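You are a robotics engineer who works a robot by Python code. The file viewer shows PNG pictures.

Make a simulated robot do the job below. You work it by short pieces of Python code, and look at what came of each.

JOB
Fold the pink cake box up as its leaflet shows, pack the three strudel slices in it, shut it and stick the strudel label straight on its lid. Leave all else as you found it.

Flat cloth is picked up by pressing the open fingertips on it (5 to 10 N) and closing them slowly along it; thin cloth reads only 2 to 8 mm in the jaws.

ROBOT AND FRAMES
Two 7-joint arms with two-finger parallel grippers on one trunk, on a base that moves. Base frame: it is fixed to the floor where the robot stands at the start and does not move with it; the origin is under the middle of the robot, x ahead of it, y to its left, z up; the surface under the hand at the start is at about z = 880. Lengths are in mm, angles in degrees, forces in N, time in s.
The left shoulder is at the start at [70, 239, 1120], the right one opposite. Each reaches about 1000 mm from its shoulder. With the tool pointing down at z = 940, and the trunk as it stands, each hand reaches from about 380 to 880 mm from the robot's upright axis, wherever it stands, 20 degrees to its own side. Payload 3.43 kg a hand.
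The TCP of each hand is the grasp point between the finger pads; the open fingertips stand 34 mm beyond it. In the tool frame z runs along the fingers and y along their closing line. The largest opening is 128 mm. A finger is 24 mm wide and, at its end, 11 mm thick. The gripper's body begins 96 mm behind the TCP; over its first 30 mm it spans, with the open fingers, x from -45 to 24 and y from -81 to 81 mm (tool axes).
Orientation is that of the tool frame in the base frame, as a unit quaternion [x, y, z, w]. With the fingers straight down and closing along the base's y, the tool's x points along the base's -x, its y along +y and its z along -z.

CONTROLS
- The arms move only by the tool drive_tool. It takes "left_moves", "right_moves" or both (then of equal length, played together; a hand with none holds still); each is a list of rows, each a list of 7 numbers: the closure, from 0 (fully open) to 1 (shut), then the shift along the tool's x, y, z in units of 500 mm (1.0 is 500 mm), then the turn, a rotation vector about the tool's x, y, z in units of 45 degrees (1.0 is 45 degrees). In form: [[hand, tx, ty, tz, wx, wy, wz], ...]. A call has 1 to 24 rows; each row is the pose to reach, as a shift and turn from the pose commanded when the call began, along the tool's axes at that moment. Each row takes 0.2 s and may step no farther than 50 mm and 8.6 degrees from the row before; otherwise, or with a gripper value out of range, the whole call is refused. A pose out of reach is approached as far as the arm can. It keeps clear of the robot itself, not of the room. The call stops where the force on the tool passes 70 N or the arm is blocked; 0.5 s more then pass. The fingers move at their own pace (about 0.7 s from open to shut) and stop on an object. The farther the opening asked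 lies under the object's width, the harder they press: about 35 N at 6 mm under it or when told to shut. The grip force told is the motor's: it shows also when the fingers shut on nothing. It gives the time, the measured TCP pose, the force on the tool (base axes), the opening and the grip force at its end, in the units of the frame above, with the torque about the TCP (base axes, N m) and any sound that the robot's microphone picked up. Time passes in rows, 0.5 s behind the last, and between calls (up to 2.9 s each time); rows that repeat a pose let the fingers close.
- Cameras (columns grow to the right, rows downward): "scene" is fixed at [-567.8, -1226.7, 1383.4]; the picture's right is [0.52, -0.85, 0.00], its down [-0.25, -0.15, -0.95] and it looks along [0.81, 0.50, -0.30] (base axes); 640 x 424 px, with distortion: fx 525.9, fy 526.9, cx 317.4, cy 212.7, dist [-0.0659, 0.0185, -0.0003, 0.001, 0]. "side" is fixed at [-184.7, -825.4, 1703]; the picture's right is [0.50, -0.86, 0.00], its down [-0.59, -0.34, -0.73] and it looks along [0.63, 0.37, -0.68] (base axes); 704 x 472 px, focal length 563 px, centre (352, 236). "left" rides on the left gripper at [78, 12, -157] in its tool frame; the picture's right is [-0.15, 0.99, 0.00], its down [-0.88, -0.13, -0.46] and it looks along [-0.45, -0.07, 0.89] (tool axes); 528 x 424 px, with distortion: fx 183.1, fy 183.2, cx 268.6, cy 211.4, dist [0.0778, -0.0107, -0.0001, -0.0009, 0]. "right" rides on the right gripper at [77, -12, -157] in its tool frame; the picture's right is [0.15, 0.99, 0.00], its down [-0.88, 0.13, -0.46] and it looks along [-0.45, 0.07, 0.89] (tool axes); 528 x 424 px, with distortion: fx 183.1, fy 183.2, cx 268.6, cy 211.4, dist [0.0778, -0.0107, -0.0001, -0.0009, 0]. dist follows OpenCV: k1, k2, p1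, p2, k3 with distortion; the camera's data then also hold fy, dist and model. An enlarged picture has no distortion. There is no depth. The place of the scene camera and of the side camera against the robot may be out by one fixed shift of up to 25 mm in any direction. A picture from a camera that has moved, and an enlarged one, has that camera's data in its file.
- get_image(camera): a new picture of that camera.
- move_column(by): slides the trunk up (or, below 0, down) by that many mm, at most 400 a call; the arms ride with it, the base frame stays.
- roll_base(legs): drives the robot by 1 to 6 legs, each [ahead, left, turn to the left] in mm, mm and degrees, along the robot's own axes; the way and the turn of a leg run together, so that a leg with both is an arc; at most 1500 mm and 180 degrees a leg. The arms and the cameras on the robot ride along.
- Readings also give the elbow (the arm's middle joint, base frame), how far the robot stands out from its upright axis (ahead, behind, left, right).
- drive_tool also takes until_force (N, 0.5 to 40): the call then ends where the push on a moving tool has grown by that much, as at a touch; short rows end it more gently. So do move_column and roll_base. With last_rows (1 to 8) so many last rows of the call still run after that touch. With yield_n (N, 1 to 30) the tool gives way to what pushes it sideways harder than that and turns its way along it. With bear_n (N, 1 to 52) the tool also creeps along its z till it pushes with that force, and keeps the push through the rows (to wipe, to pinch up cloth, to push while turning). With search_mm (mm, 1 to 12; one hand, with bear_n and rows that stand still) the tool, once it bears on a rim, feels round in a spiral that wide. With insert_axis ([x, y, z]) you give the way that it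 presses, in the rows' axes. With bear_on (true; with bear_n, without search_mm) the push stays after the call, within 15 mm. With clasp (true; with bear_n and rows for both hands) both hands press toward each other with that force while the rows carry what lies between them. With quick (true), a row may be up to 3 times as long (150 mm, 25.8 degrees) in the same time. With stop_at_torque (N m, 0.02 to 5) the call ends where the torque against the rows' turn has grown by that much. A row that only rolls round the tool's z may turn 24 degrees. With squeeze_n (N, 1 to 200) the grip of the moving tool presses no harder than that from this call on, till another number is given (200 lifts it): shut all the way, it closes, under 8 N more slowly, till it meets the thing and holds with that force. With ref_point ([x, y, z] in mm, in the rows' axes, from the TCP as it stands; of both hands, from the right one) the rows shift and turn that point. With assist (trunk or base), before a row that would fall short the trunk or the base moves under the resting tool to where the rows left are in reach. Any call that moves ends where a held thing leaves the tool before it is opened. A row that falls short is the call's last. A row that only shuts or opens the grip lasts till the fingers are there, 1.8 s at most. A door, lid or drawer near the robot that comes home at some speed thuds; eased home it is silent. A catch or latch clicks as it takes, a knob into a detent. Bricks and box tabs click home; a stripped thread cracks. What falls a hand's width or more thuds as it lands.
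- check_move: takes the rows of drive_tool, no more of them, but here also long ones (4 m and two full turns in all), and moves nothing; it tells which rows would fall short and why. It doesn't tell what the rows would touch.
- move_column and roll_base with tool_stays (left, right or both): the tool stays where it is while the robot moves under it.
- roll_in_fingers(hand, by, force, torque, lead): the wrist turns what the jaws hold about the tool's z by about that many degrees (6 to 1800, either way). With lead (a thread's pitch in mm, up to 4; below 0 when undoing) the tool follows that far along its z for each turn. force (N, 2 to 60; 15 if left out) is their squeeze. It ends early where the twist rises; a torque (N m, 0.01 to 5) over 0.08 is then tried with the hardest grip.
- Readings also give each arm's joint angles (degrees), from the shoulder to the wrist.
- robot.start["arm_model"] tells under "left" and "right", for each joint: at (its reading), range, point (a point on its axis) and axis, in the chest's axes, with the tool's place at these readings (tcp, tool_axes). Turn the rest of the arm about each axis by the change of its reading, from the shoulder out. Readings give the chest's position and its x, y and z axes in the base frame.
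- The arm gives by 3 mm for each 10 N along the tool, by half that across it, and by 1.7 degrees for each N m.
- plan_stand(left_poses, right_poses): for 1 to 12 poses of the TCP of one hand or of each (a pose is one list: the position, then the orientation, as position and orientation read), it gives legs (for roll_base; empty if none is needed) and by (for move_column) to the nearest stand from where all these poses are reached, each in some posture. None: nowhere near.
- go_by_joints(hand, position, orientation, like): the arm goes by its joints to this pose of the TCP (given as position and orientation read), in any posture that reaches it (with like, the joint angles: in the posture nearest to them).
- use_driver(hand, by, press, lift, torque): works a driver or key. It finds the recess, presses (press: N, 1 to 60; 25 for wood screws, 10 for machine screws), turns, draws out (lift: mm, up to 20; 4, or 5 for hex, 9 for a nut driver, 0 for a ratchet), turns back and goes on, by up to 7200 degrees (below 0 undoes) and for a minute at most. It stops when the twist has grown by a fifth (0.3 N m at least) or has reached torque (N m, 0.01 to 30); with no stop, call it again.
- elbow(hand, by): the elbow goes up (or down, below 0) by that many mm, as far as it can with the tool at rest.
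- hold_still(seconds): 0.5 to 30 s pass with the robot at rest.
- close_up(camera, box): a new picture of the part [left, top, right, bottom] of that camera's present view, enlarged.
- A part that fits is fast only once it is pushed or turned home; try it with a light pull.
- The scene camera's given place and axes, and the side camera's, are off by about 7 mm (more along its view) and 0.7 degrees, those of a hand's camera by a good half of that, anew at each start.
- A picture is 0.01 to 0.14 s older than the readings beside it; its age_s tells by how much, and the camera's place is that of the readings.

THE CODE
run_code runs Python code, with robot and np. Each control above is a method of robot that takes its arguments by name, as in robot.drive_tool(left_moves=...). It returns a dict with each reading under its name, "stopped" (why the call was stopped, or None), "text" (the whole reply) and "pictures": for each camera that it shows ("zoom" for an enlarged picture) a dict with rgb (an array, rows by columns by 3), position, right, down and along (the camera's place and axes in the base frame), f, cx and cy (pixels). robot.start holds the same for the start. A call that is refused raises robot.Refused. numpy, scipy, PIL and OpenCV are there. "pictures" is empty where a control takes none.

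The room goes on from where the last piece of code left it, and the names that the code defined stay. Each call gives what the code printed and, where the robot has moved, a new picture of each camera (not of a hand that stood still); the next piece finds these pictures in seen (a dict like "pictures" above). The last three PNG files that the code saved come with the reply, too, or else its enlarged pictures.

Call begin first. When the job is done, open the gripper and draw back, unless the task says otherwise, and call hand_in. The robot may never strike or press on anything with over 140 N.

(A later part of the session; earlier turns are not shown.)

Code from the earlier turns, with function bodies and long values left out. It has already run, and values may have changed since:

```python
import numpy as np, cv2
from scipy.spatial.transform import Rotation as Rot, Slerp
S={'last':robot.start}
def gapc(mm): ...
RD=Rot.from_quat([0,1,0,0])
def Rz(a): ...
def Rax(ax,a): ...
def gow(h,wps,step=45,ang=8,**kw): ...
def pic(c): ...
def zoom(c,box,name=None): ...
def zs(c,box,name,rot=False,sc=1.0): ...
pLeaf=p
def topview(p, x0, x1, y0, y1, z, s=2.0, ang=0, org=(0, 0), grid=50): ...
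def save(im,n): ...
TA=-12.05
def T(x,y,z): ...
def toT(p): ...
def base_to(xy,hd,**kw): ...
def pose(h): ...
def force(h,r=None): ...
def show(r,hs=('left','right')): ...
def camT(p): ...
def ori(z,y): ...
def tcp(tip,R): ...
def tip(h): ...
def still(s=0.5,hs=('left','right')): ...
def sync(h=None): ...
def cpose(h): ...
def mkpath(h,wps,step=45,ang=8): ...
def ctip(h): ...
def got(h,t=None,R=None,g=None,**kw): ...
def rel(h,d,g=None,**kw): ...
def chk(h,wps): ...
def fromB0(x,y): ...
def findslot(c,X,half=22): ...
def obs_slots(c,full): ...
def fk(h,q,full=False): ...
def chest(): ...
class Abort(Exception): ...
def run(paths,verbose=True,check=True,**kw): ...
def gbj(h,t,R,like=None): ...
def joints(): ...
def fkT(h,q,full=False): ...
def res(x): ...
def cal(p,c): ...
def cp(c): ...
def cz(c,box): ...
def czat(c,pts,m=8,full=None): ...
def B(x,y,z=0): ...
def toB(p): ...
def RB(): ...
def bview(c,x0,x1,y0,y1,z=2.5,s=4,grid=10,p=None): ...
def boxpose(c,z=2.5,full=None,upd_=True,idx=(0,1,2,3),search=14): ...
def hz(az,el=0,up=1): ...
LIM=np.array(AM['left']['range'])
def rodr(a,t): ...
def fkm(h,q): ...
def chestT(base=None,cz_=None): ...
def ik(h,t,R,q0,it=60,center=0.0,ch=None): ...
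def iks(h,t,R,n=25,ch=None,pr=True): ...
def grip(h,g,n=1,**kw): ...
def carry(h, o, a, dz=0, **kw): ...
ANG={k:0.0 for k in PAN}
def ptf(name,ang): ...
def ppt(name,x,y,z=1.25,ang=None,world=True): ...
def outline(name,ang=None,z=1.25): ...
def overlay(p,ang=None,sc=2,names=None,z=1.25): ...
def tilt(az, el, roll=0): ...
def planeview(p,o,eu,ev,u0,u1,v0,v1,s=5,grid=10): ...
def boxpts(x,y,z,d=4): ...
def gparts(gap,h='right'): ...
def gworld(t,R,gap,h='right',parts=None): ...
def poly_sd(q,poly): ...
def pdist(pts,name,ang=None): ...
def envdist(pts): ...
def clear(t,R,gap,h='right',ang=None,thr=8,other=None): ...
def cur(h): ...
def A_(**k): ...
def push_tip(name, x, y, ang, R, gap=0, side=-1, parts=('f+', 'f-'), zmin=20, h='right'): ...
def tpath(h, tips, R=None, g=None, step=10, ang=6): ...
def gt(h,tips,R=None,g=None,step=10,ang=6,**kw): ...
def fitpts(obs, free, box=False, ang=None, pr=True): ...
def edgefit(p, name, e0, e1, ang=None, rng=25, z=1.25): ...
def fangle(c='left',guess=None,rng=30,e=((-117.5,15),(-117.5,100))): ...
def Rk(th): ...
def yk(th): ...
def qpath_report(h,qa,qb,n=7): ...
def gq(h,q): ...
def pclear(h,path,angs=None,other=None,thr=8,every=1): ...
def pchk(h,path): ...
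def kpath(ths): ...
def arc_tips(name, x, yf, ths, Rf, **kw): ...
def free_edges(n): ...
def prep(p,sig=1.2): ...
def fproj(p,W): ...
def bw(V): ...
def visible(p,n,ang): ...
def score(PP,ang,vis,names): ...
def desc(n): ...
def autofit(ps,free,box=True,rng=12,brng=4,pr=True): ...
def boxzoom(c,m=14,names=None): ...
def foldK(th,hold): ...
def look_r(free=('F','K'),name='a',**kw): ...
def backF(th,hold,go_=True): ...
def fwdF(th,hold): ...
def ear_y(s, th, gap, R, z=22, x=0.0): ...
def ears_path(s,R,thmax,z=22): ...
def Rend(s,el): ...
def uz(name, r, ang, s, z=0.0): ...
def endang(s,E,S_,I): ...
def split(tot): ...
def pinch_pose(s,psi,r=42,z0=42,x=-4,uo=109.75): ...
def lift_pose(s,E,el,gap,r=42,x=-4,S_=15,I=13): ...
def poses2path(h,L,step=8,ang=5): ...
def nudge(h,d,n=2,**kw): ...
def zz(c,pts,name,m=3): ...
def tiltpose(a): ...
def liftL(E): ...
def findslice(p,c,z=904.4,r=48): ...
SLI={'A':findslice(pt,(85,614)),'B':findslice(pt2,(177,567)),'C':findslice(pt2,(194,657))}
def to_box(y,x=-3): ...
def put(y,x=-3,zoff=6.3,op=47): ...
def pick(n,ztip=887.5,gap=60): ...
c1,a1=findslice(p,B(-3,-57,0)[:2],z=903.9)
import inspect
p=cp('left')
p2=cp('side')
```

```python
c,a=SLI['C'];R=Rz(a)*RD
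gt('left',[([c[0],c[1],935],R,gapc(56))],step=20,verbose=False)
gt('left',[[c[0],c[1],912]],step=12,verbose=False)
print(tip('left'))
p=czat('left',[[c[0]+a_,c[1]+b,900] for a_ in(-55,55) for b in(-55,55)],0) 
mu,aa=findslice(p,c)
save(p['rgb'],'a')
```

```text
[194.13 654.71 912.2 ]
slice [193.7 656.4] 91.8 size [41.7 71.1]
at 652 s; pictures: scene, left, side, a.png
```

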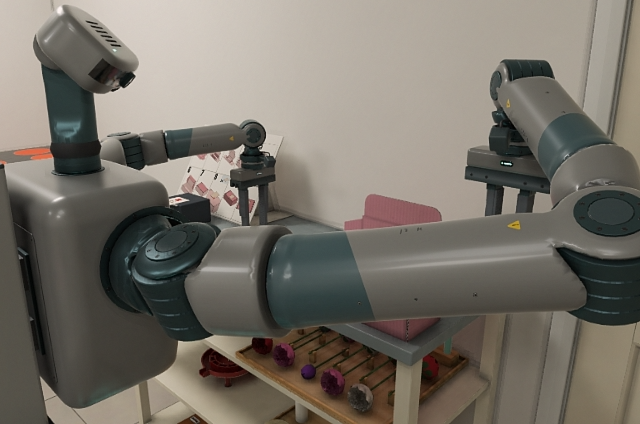

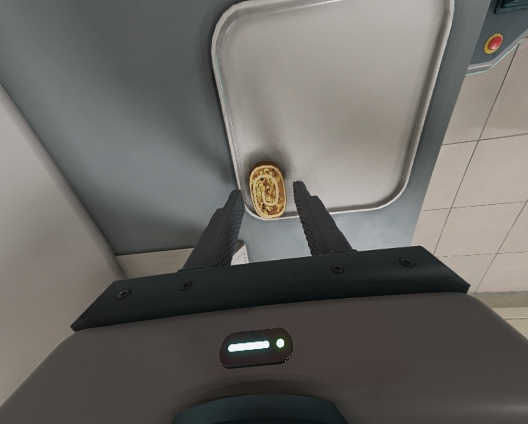

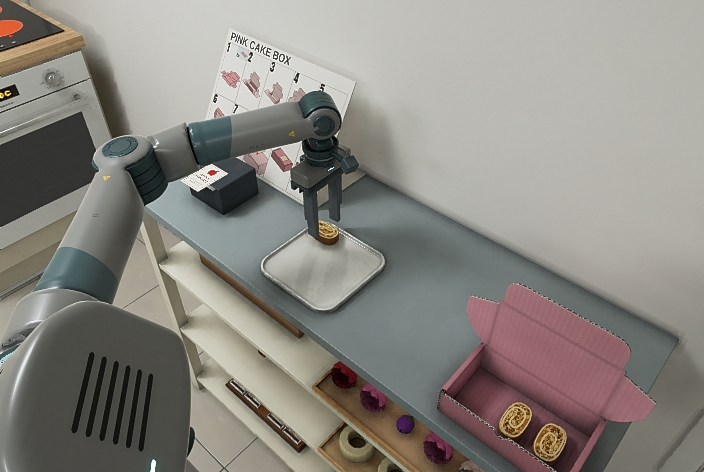

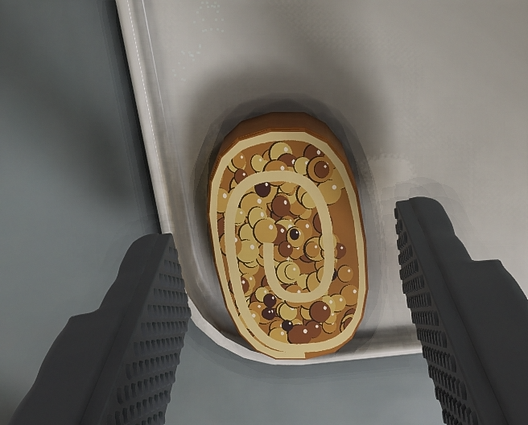

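```python
r=gt('left',[[193.8,658,896]],step=4,until_force=2.5)
if not r['stopped']:
    r=grip('left',1.0,1,squeeze_n=3)
    still(1.2,['left'])
    zz('left',[[c[0]+a_,c[1]+b,900] for a_ in(-55,55) for b in(-55,55)],'c')
```

```text
L tip [194.9 657.8 895.3] z [ 0. -0. -1.] y [-1.   -0.03 -0.  ] F [-0.6 -0.4  0.2] gap 56.0 gf 0.1
L tip [194.7 657.9 895.9] z [-0. -0. -1.] y [-1.   -0.04  0.  ] F [-0.2 -0.5  0.4] gap 38.1 gf 5.6
L tip [192.8 657.1 895.3] z [-0. -0. -1.] y [-1.   -0.04  0.  ] F [-0.3  0.9  0.1] gap 37.0 gf 2.1
at 657 s; pictures: scene, left, side, c.png
```

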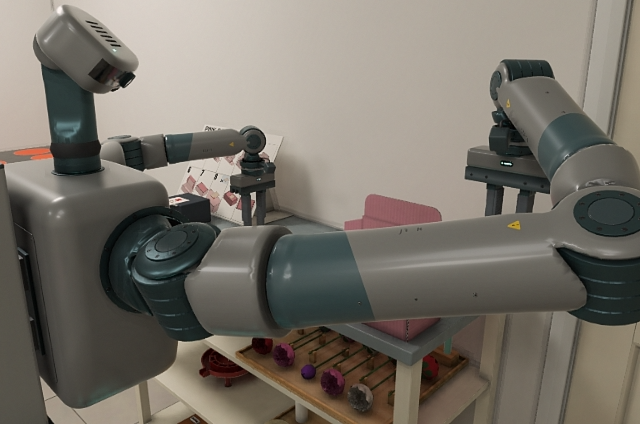

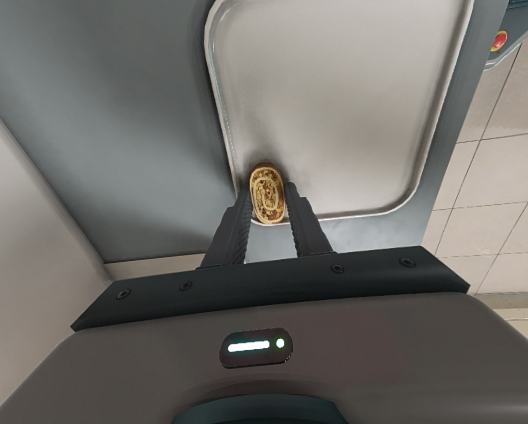

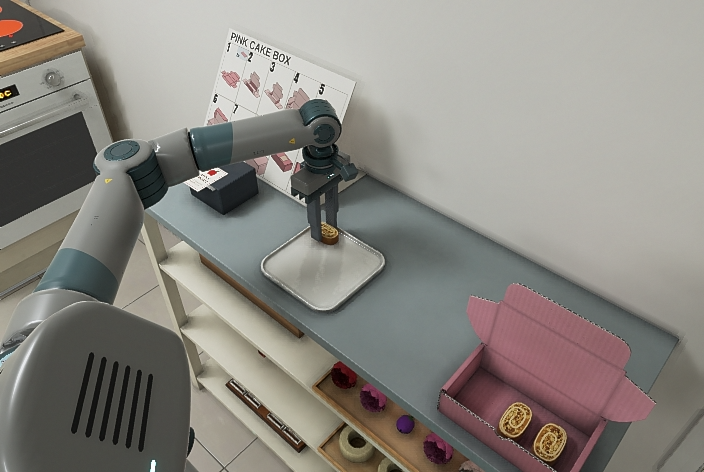

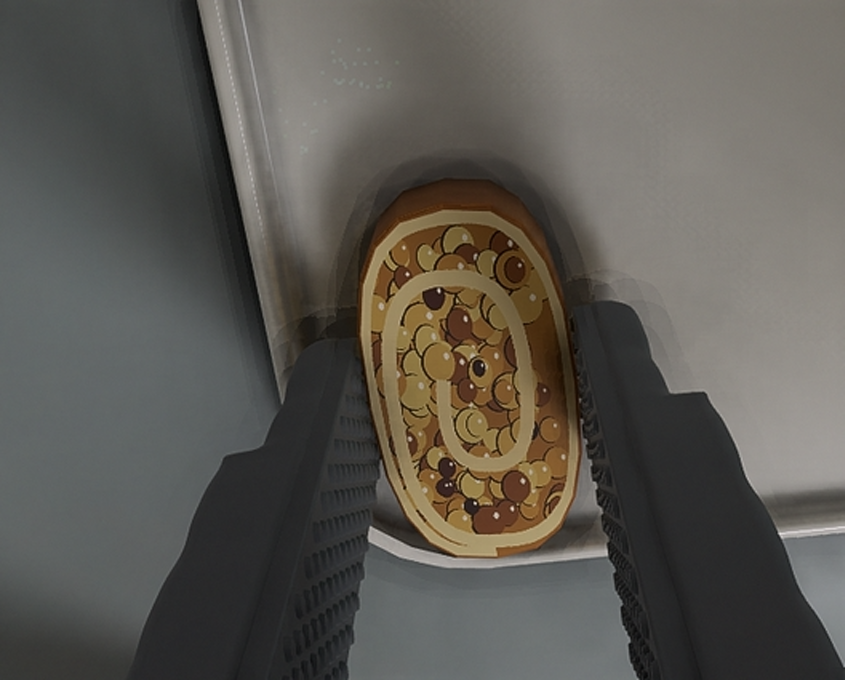

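```python
t=ctip('left')
gt('left',[t+[0,0,4],[150,620,t[2]+4],[150,620,t[2]+0.3]],step=5)
r=grip('left',gapc(58),3)
gt('left',[[150,620,915]],step=8,verbose=False)
p=czat('left',[[150+a_,620+b,900] for a_ in(-55,55) for b in(-55,55)],0) 
mu,aa=findslice(p,[150,620])
save(p['rgb'],'a')
```

```text
L tip [150.6 620.1 896.3] z [-0. -0. -1.] y [-1.   -0.04  0.  ] F [ 0.3 -0.5  0.1] gap 37.0 gf 2.9
L tip [150.6 620.3 896.1] z [-0. -0. -1.] y [-1.   -0.04  0.  ] F [-0.1  0.4  0.1] gap 57.9 gf 0.1
slice [149.5 616.5] 91.1 size [39.6 71.3]
at 662 s; pictures: scene, left, side, a.png
```

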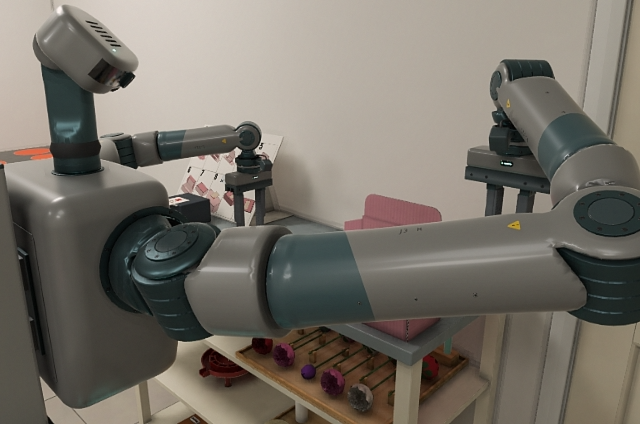

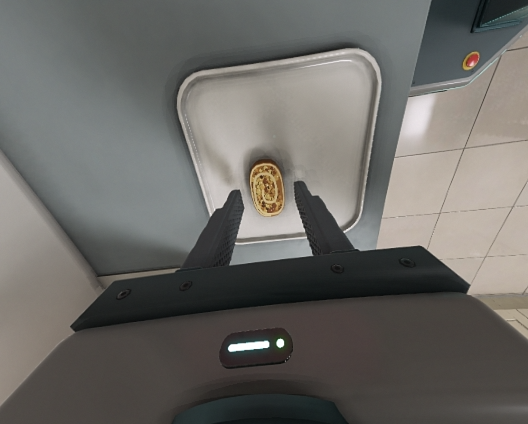

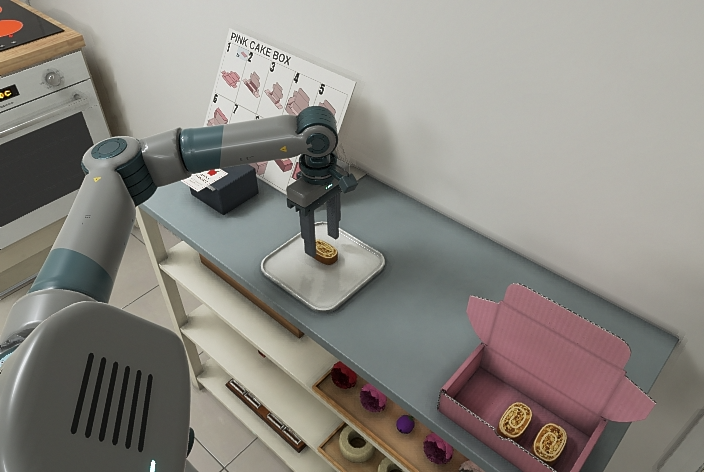

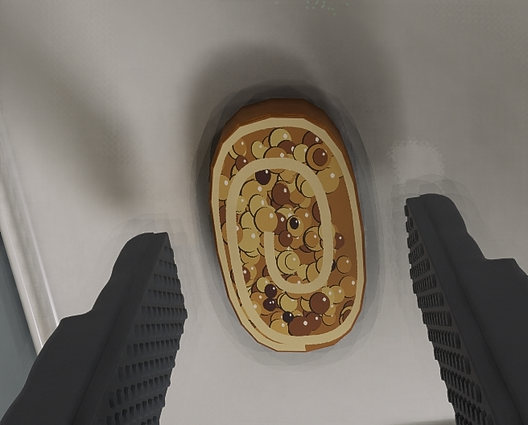

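```python
R=Rz(91.3)*RD
gt('left',[([149.6,618,912],R,gapc(58))],step=5,verbose=False)
r=gt('left',[[149.6,618,887.5]],step=5,until_force=3)
if r['stopped']: raise Abort('touch')
r=grip('left',1.0,1,squeeze_n=3)
still(1.2,['left'])
to_box(58)
```

```text
L tip [148.9 617.8 888.7] z [-0. -0. -1.] y [-1.   -0.03  0.  ] F [-0.1 -1.   0.6] gap 57.9 gf 0.1
L tip [149.3 618.  888.3] z [ 0. -0. -1.] y [-1.   -0.03 -0.  ] F [1.  0.6 0.7] gap 36.7 gf 3.6
L tip [148.8 617.8 888.3] z [ 0. -0. -1.] y [-1.   -0.03 -0.  ] F [ 0.3  0.1 -0.3] gap 36.1 gf 2.8
L tip [ 72.8 183.6 961.2] z [ 0. -0. -1.] y [-0.01  1.   -0.  ] F [ 0.  -0.5 -0.1] gap 36.1 gf 2.7
box [ 81.4 126.2] 0.8 {'F': 87.1, 'K': 89.2}
at 678 s; pictures: scene, left, side, a.png
```

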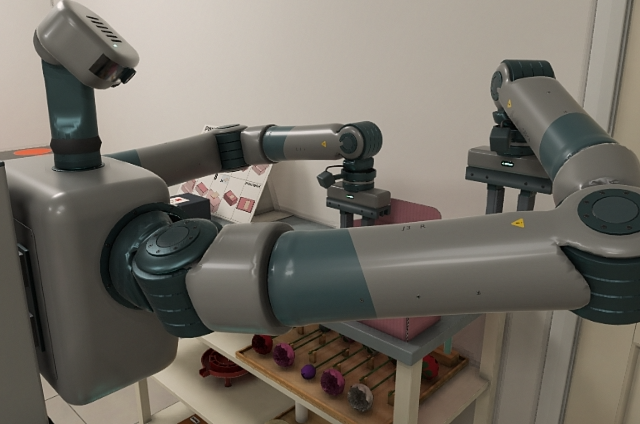

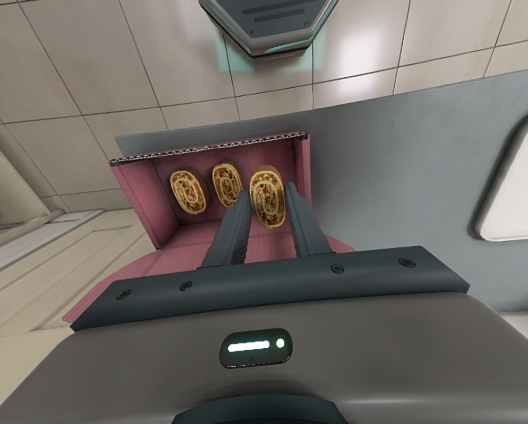

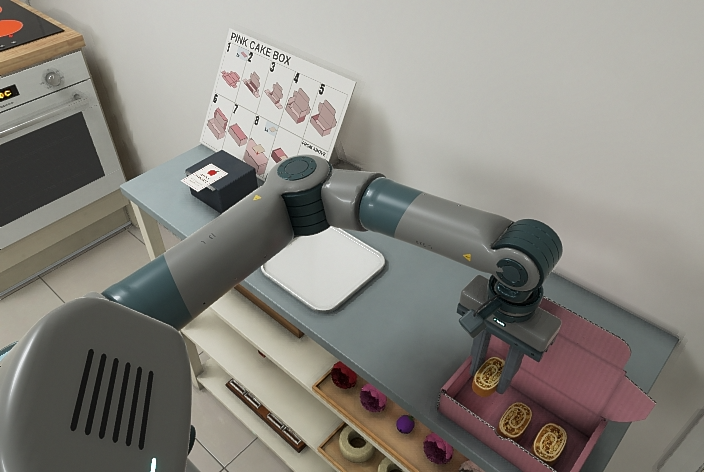

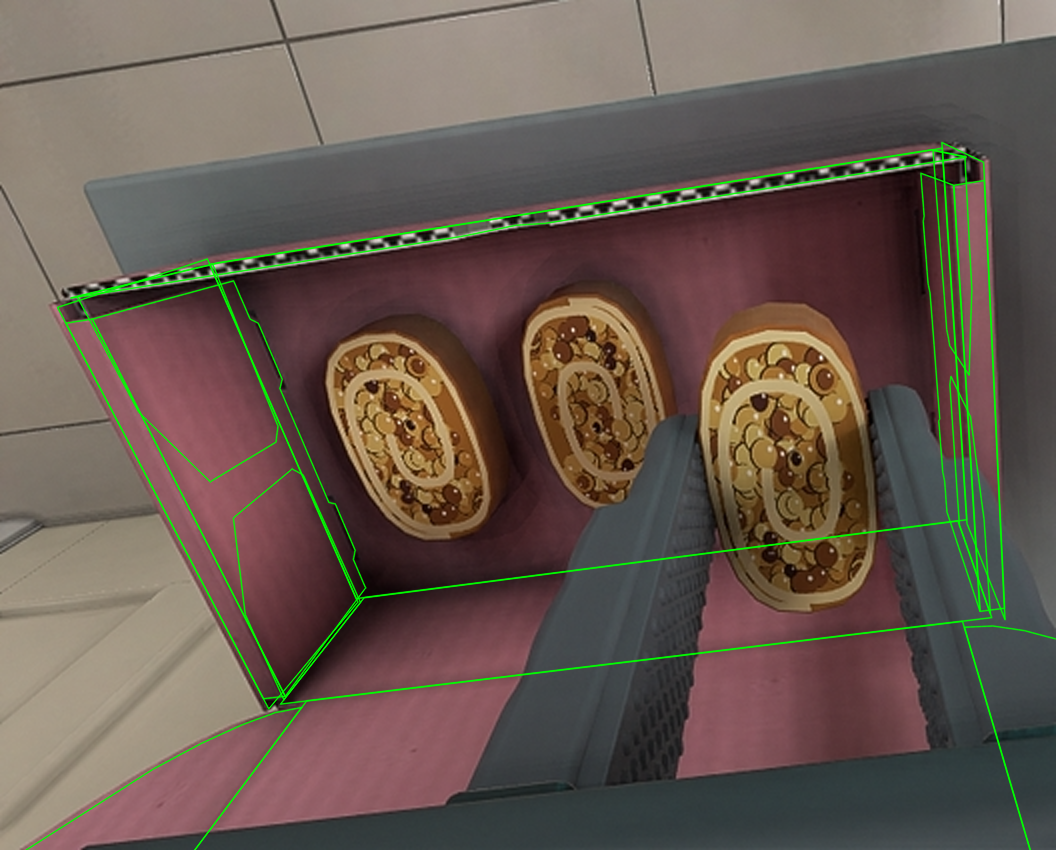

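```python
put(58,zoff=7.0)
```

```text
err [-1.91 -1.85  0.3 ]
L tip [ 77.1 186.3 885.7] z [ 0. -0. -1.] y [-0.01  1.   -0.  ] F [ 1.4  0.1 -1.9] gap 36.1 gf 2.5
L tip [ 77.3 185.9 885.6] z [ 0. -0. -1.] y [-0.01  1.   -0.  ] F [-0.1 -0.1 -0.2] gap 46.9 gf 0.1
L tip [ 75.7 184.8 966. ] z [ 0. -0. -1.] y [-0.01  1.   -0.  ] F [0.3 0.2 0. ] gap 46.9 gf 0.1
at 685 s; pictures: scene, left, side, b.png
```

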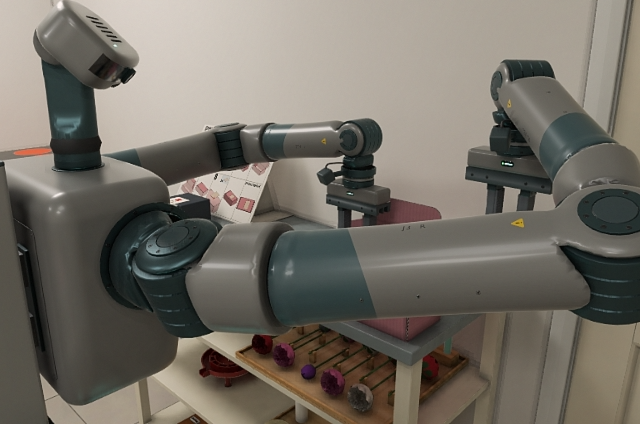

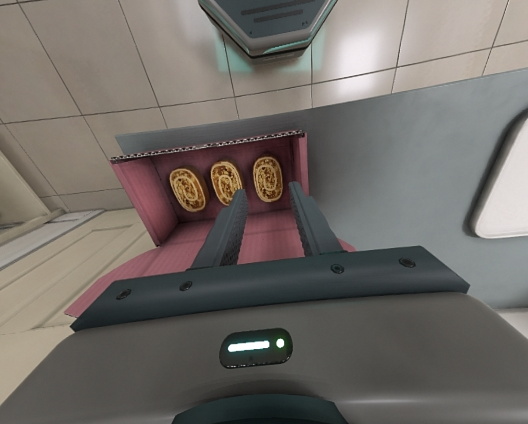

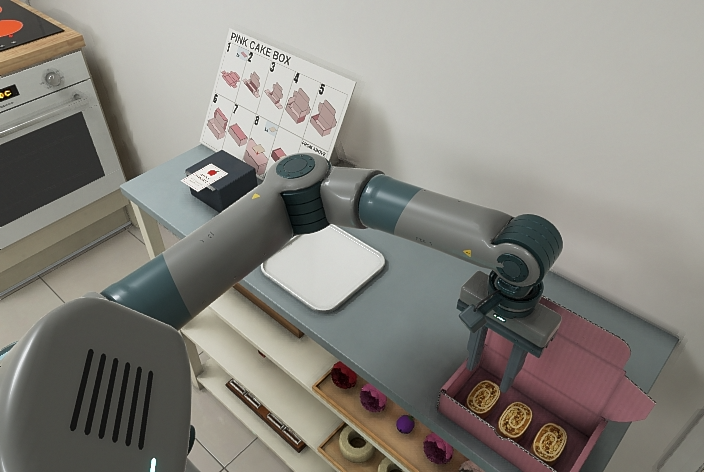

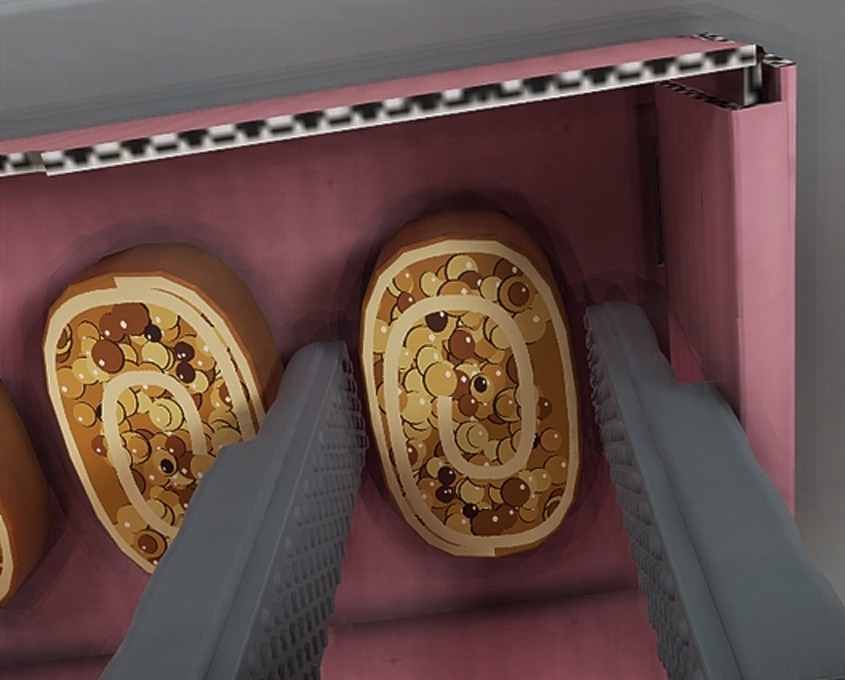

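```python
print(LIM)
print(joints())
```

```text
[[ -66.  170.]
 [ -23.  147.]
 [-147.  147.]
 [   2.  144.]
 [-164.  164.]
 [-115.  115.]
 [-172.  172.]]
left [94.8, 5.3, -82.3, 89.8, -85.5, 98.1, -94.2] elbow [   9.  516. 1187.]
right [111.5, 65.5, -84.7, 107.3, -73.6, 110.8, -134.7] elbow [-225. -345. 1229.]
None
at 685 s; pictures: none, as the robot has not moved
```

```python
p=cz('side',[195,20,365,200]); save(cv2.resize(p['rgb'],None,fx=2,fy=2,interpolation=cv2.INTER_CUBIC),'a')
save(pLeaf['rgb'],'b')
```

```text
at 685 s; pictures: a.png, b.png
```

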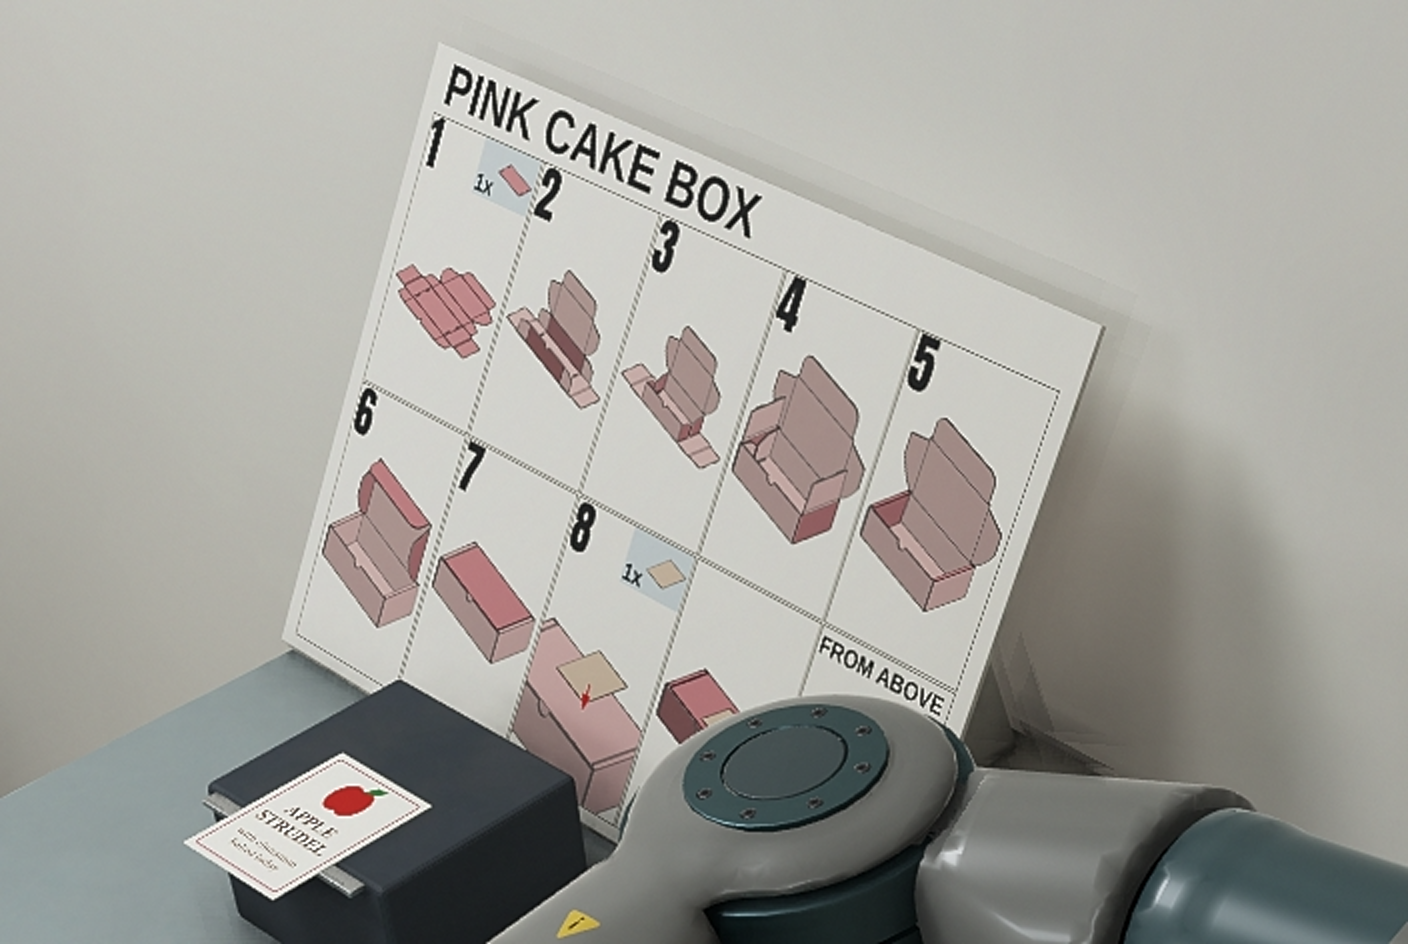

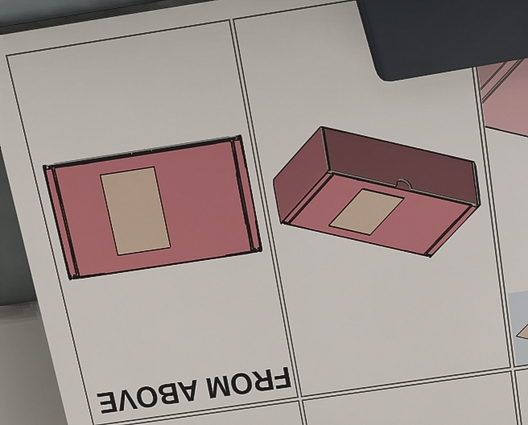

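```python
gt('left',[B(-15,58,130),([50,450,1080],RD,gapc(20))],step=30,verbose=False)
base_to(T(-487,150,0),TA);sync()
joints()
print(tip('left'),tip('right'))
qR=np.array(S['last']['right_joint angles']);qL=np.array(S['last']['left_joint angles'])
Rs=RB()*tilt(90,25,180)
print('straddle',clear(B(0,-70,25),Rs,128,'right',thr=10))
iks('right',B(0,-70,25),Rs)
def flap_pose(s,th,d=36,u=178,el=90):
    n='dL' if s>0 else 'dR';a=A_(**{n:th})
    Rm,t=ptf(n,a);Rl,_=ptf('lid',a)
    P=ppt(n,u,s*(97.3+d),1.25,a)
    R0=Rz(90)*RD      # hand for the upright, flat lid
    Rup=Rax([0,1,0],-90).as_matrix()
    return P,RB()*Rot.from_matrix(Rm@Rup.T)*R0
for s in(1,-1):
    for th in(0,60,115):
        P,R=flap_pose(s,th);n='dL' if s>0 else 'dR'
        print(s,th,np.round(toB(P)),np.round(R.apply([0,0,1]),2),np.round(R.apply([0,1,0]),2),clear(P,R,3,'left',A_(**{n:th}),other=(B(0,-70,25),Rs,121,'right')))
        q,e,_=ik('left',P,R,qL,center=0.3);print(np.round(q),round(e,4))
```

```text
[-229.1, -679.7, -12.0] None T [-490.47  149.3     0.  ]
left [109.7, 38.5, -83.8, 107.4, -69.7, 102.7, -107.8] elbow [ -85.  628. 1268.]
right [111.7, 65.4, -84.6, 106.9, -73.5, 111.1, -134.9] elbow [-226. -469. 1221.]
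[  50.76  324.92 1079.7 ] [  17.95 -275.07 1080.  ]
straddle f+/K:3.2 f+/lid:9.2 f+/eKR:4.4 f+/ER:3.7 f+/SR:8.0 f+/IR:7.9 f+/dR:9.1 f-/F:1.2 f-/eFR:2.5 f-/ER:3.7 f-/SR:8.0 f-/IR:7.9
   [ 57.  52. -63. 104. -56.  53. -61.] margin 40 elb [-168. -411. 1001.] wr [  86. -189. 1019.]
   [ 46.  46. -45. 104. 114. -63. 125.] margin 40 elb [-178. -386.  943.] wr [  86. -188. 1020.]
   [ 113.  -15.  147.  104.  -89. -101.   13.] margin 0 elb [ -20.    0. 1279.] wr [  86. -189. 1020.]
1 0 [ 61. 133. 120.] [-0.01 -0.   -1.  ] [-1.   -0.01  0.01] f+/dL:0.2 f-/dL:0.3
[108.  26. -99.  91. -73.  90. -26.] 0.0
1 60 [ 29. 115. 121.] [-0.01 -0.   -1.  ] [-0.49 -0.87  0.01] f+/dL:0.2 f-/dL:0.2
[109.  26. -98.  96. -72.  89.  40.] 0.0
1 115 [ 28.  82. 121.] [-0.01 -0.   -1.  ] [ 0.44 -0.9  -0.01] f+/dL:0.2 f-/dL:0.2
[  90.   20.  -70.   94.  -87.  110. -172.] 1.5235
-1 0 [  61. -133.  120.] [-0.01 -0.   -1.  ] [-1.   -0.01  0.01] f+/dR:0.2 f-/dR:0.2 hands:38
[107.  -9. -97.  59. -70.  91. -22.] 0.0
-1 60 [  29. -115.  121.] [-0.01 -0.   -1.  ] [-0.51  0.86  0.01] f+/dR:0.2 f-/dR:0.2
[108.  -4. -97.  71. -70.  89. -76.] 0.0
-1 115 [ 28. -82. 121.] [-0.01 -0.   -1.  ] [ 0.41  0.91 -0.01] f+/dR:0.2 f-/dR:0.2
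[ 106.    1.  -94.   76.  -73.   90. -129.] 0.0
at 690 s; pictures: scene, right, left, side
```

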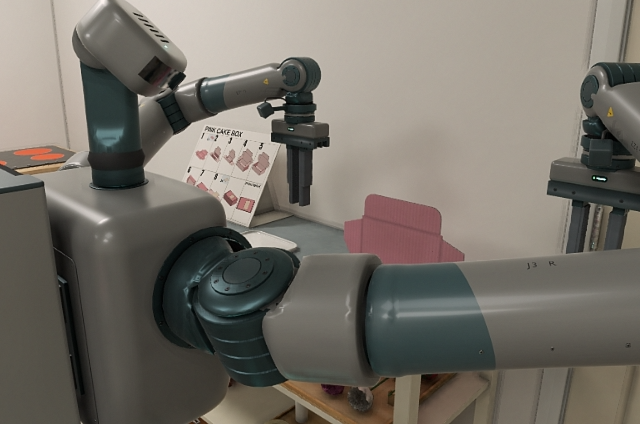

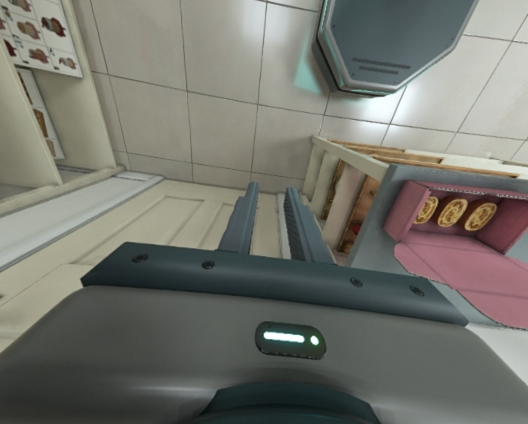

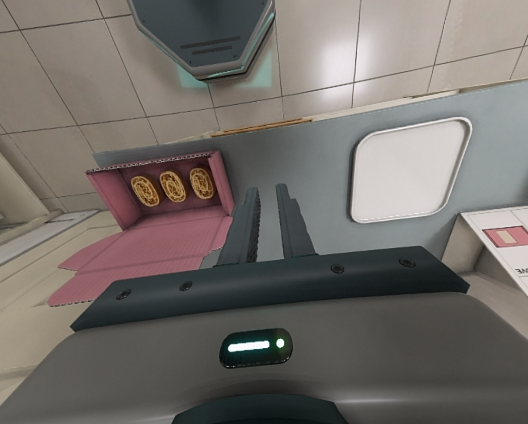

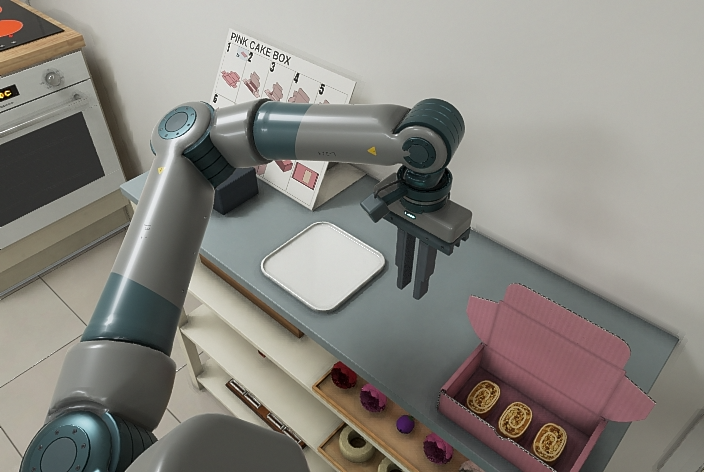

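```python
Rs=RB()*tilt(90,15,180)
path=tpath('right',[([40,-200,1060],Rz(-45)*RD,0.0),([70,-130,1010],RB()*tilt(90,70,180)),(B(-0.7,-185,60),RB()*tilt(90,35,180)),(B(-0.7,-135,28),Rs)],step=28,ang=7)
pclear('right',path,thr=12,every=2)
if pchk('right',path):
    run({'right':path});joints()
    still(0.5,['right'])
    ps=[boxzoom('right',12),boxzoom('left',12),boxzoom('side',12)]
    autofit(ps,['F','K','lid','tuck','dL','dR'],rng=4,brng=4)
    save(overlay(ps[0]),'a');save(overlay(ps[1]),'b')
```

```text
every row is in reach
R tip [ 83.6  -6.7 909.5] z [-0.01  0.97 -0.26] y [ 1.    0.02 -0.  ] F [1.1 0.7 0.1] gap 127.9 gf 0.1
left [109.6, 38.6, -83.8, 107.6, -69.8, 102.6, -107.8] elbow [ -85.  630. 1270.]
right [64.6, 59.6, -79.3, 97.7, -26.1, 51.9, -90.4] elbow [-197. -445. 1044.]
R tip [ 83.5  -6.5 909.1] z [-0.01  0.96 -0.26] y [ 1.    0.02 -0.  ] F [-0.5  0.6  0.3] gap 127.9 gf 0.1
box [ 80.6 126.2] 0.9 {'F': 88.1, 'K': 83.0, 'lid': 6.8, 'tuck': 3.5, 'dL': 6.6, 'dR': 7.4}
at 696 s; pictures: scene, right, side, a.png, b.png
```

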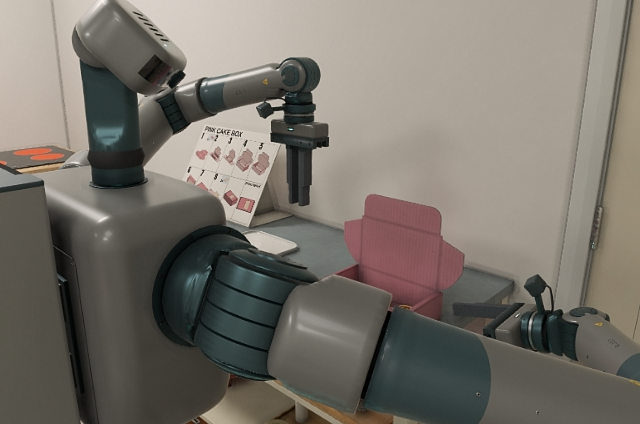

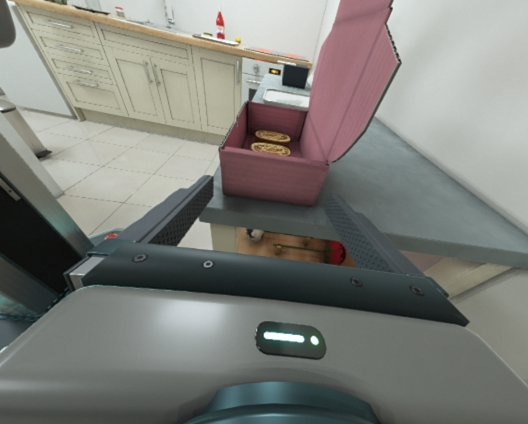

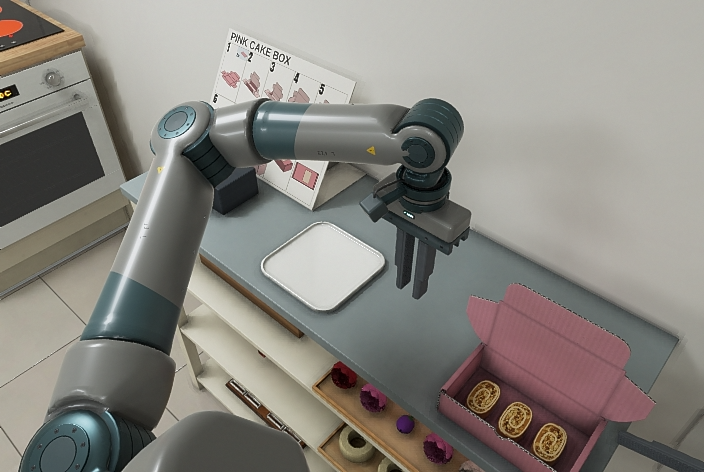

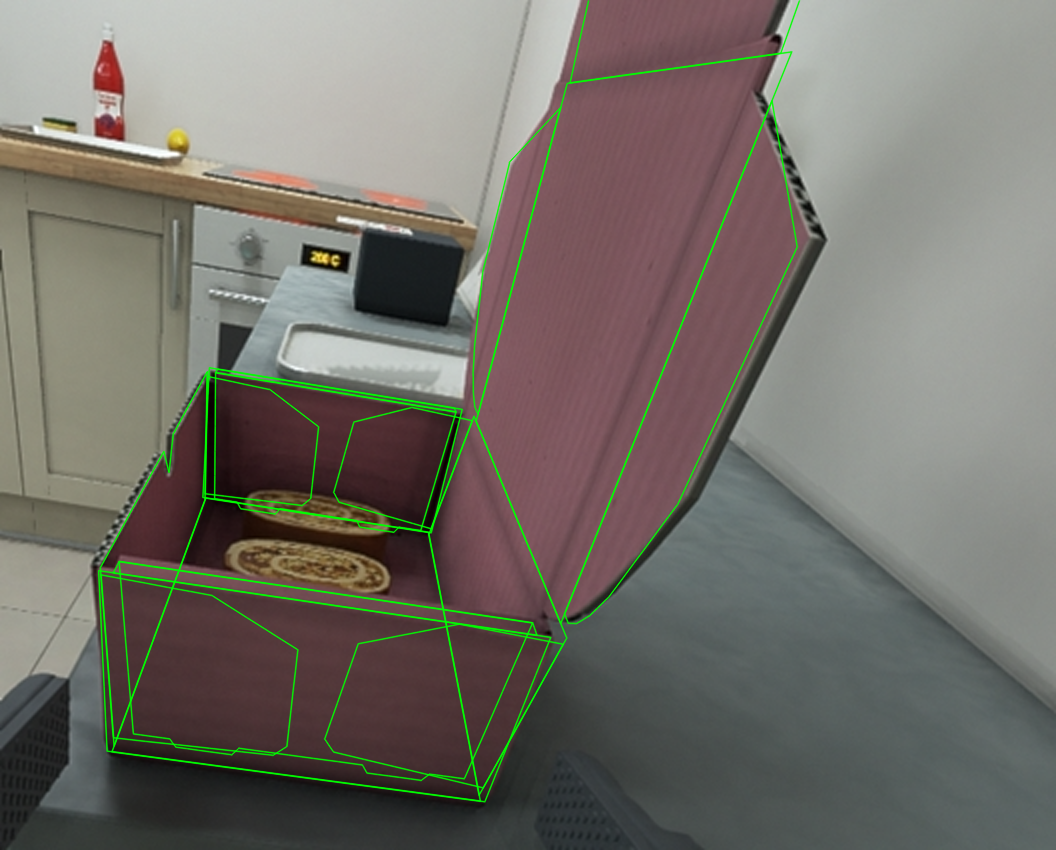

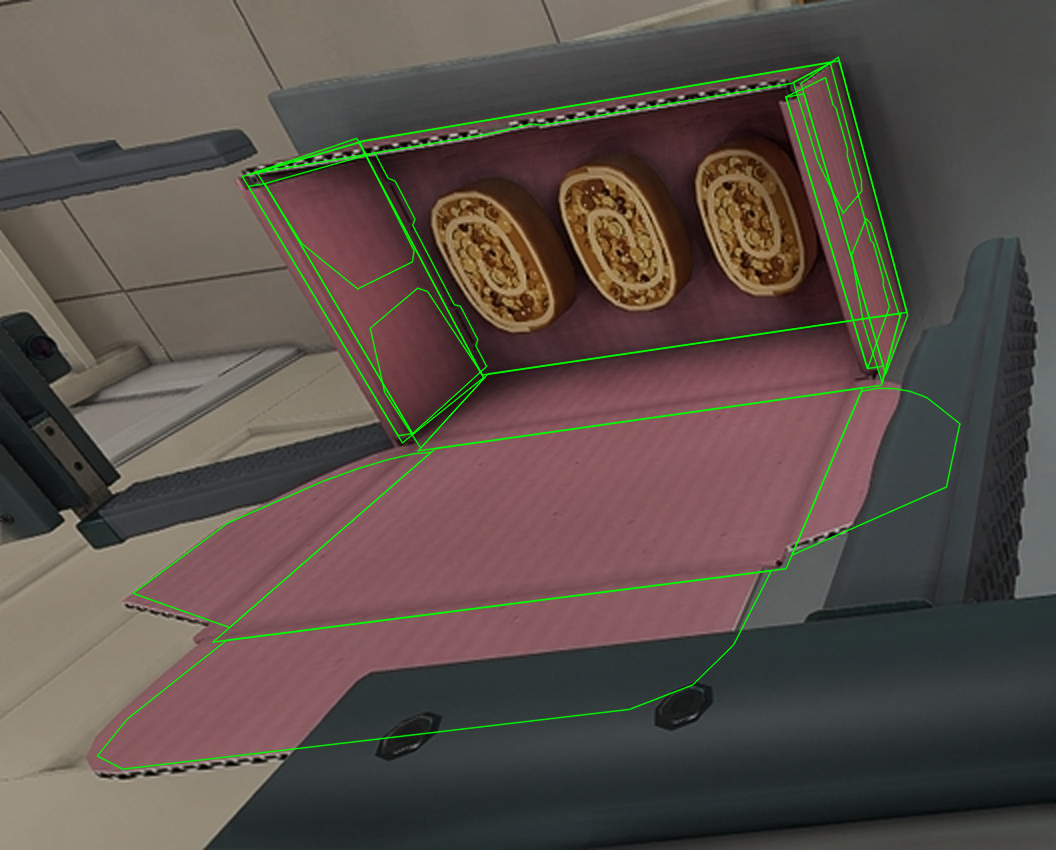

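```python
ANG.update(K=89.2,lid=0.,tuck=0.,dL=0.,dR=0.)
autofit(ps,['F','K'],rng=3,brng=2)
pr2=cz('right',[200,0,440,215])
save(overlay(pr2),'a');save(overlay(ps[2]),'b')
```

```text
box [ 81.1 126. ] 1.0 {'F': 87.7, 'K': 89.1}
at 696 s; pictures: a.png, b.png
```

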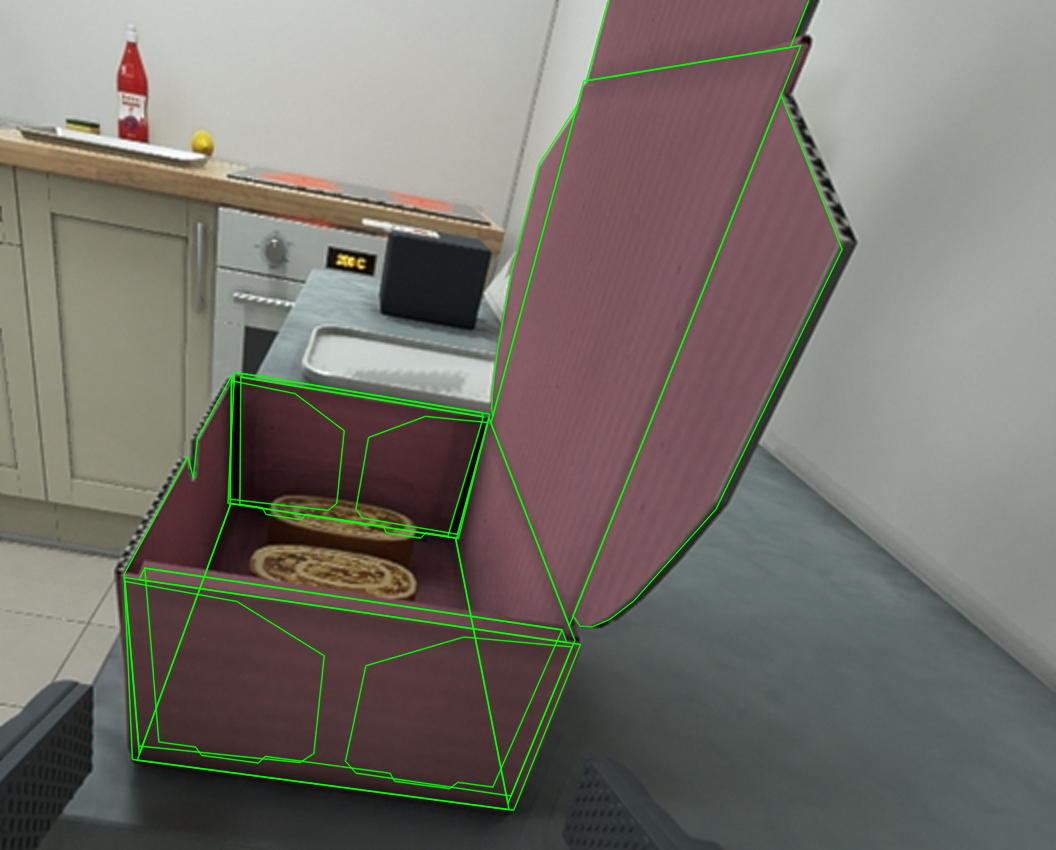

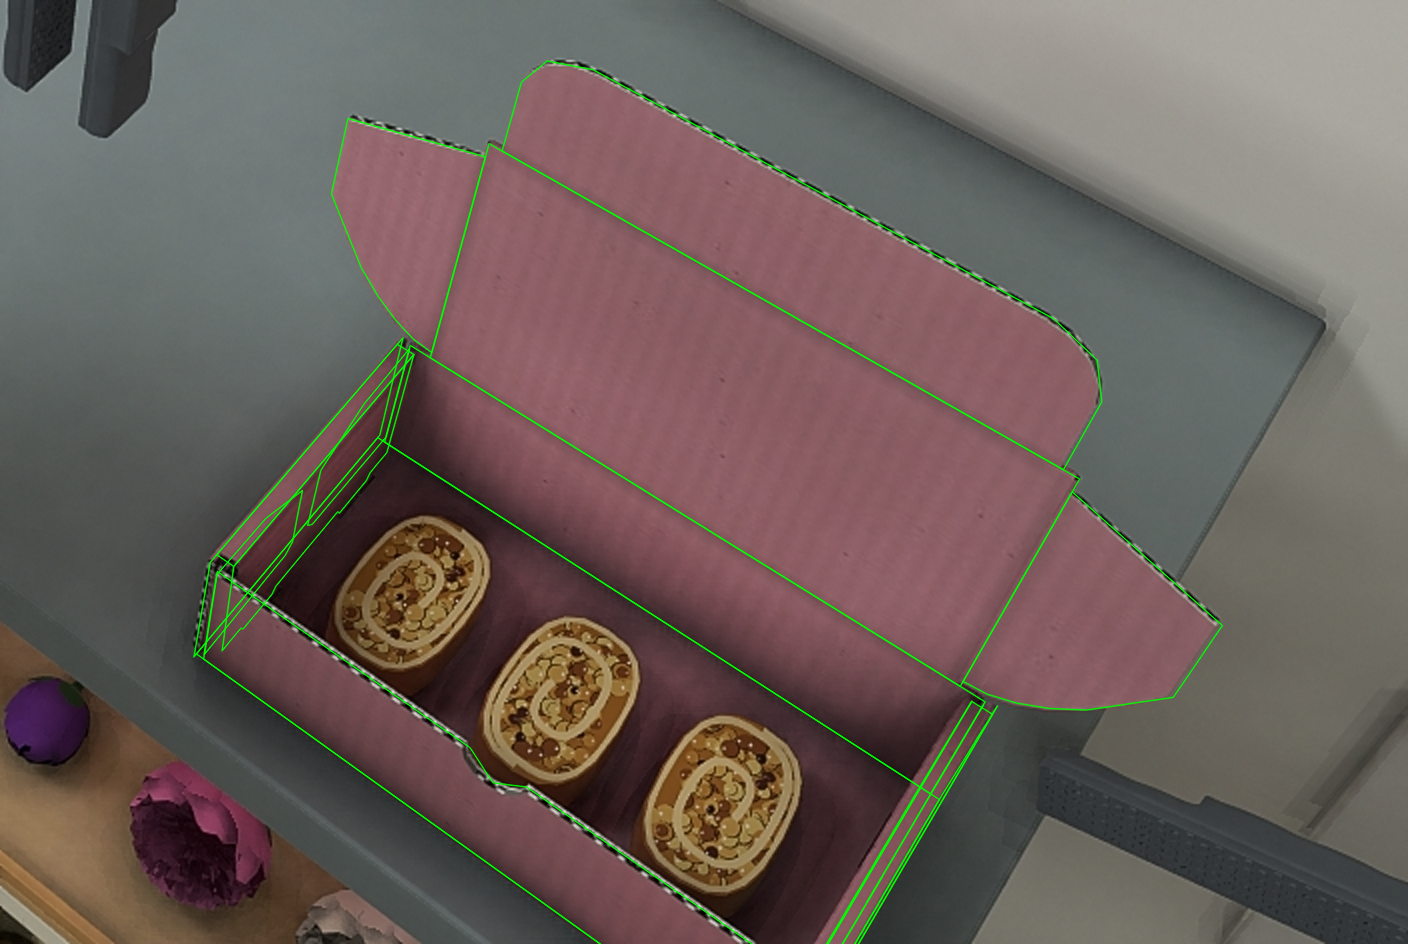

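```python
ANG['lid']=-0.3
Rs=RB()*tilt(90,15,180)
gt('right',[(B(-0.7,-118,26),Rs)],step=5,verbose=False);print(toB(tip('right')))
e=toB(tip('right'))[0]+0.7
r=gt('right',[B(-0.7-0.5*e,-68,24)],step=4,until_force=2.5)
print(toB(tip('right')))
if not r['stopped']:
    r=grip('right',1.0,1,squeeze_n=10)
    still(1.0,['right'])
    ps=[boxzoom('right',12),boxzoom('left',12),boxzoom('side',12)]
    autofit(ps,['F','K'],rng=3,brng=3)
    save(overlay(ps[0]),'a')
```

```text
[  -0.33 -116.32   25.48]
R tip [ 82.   60.1 903.3] z [-0.01  0.96 -0.26] y [ 1.    0.02 -0.  ] F [-0.1 -0.   0.2] gap 127.9 gf 0.0
[ -0.16 -65.85  22.89]
R tip [ 81.9  60.1 903.6] z [-0.01  0.97 -0.26] y [ 1.    0.02 -0.  ] F [-1.1  1.1 -0.7] gap 120.7 gf 8.3
R tip [ 81.8  60.1 903.6] z [-0.01  0.97 -0.26] y [ 1.    0.01 -0.  ] F [-0.2  0.2 -0.2] gap 120.6 gf 8.2
box [ 81.5 125.9] 1.0 {'F': 89.8, 'K': 90.8}
at 702 s; pictures: scene, right, side, a.png
```

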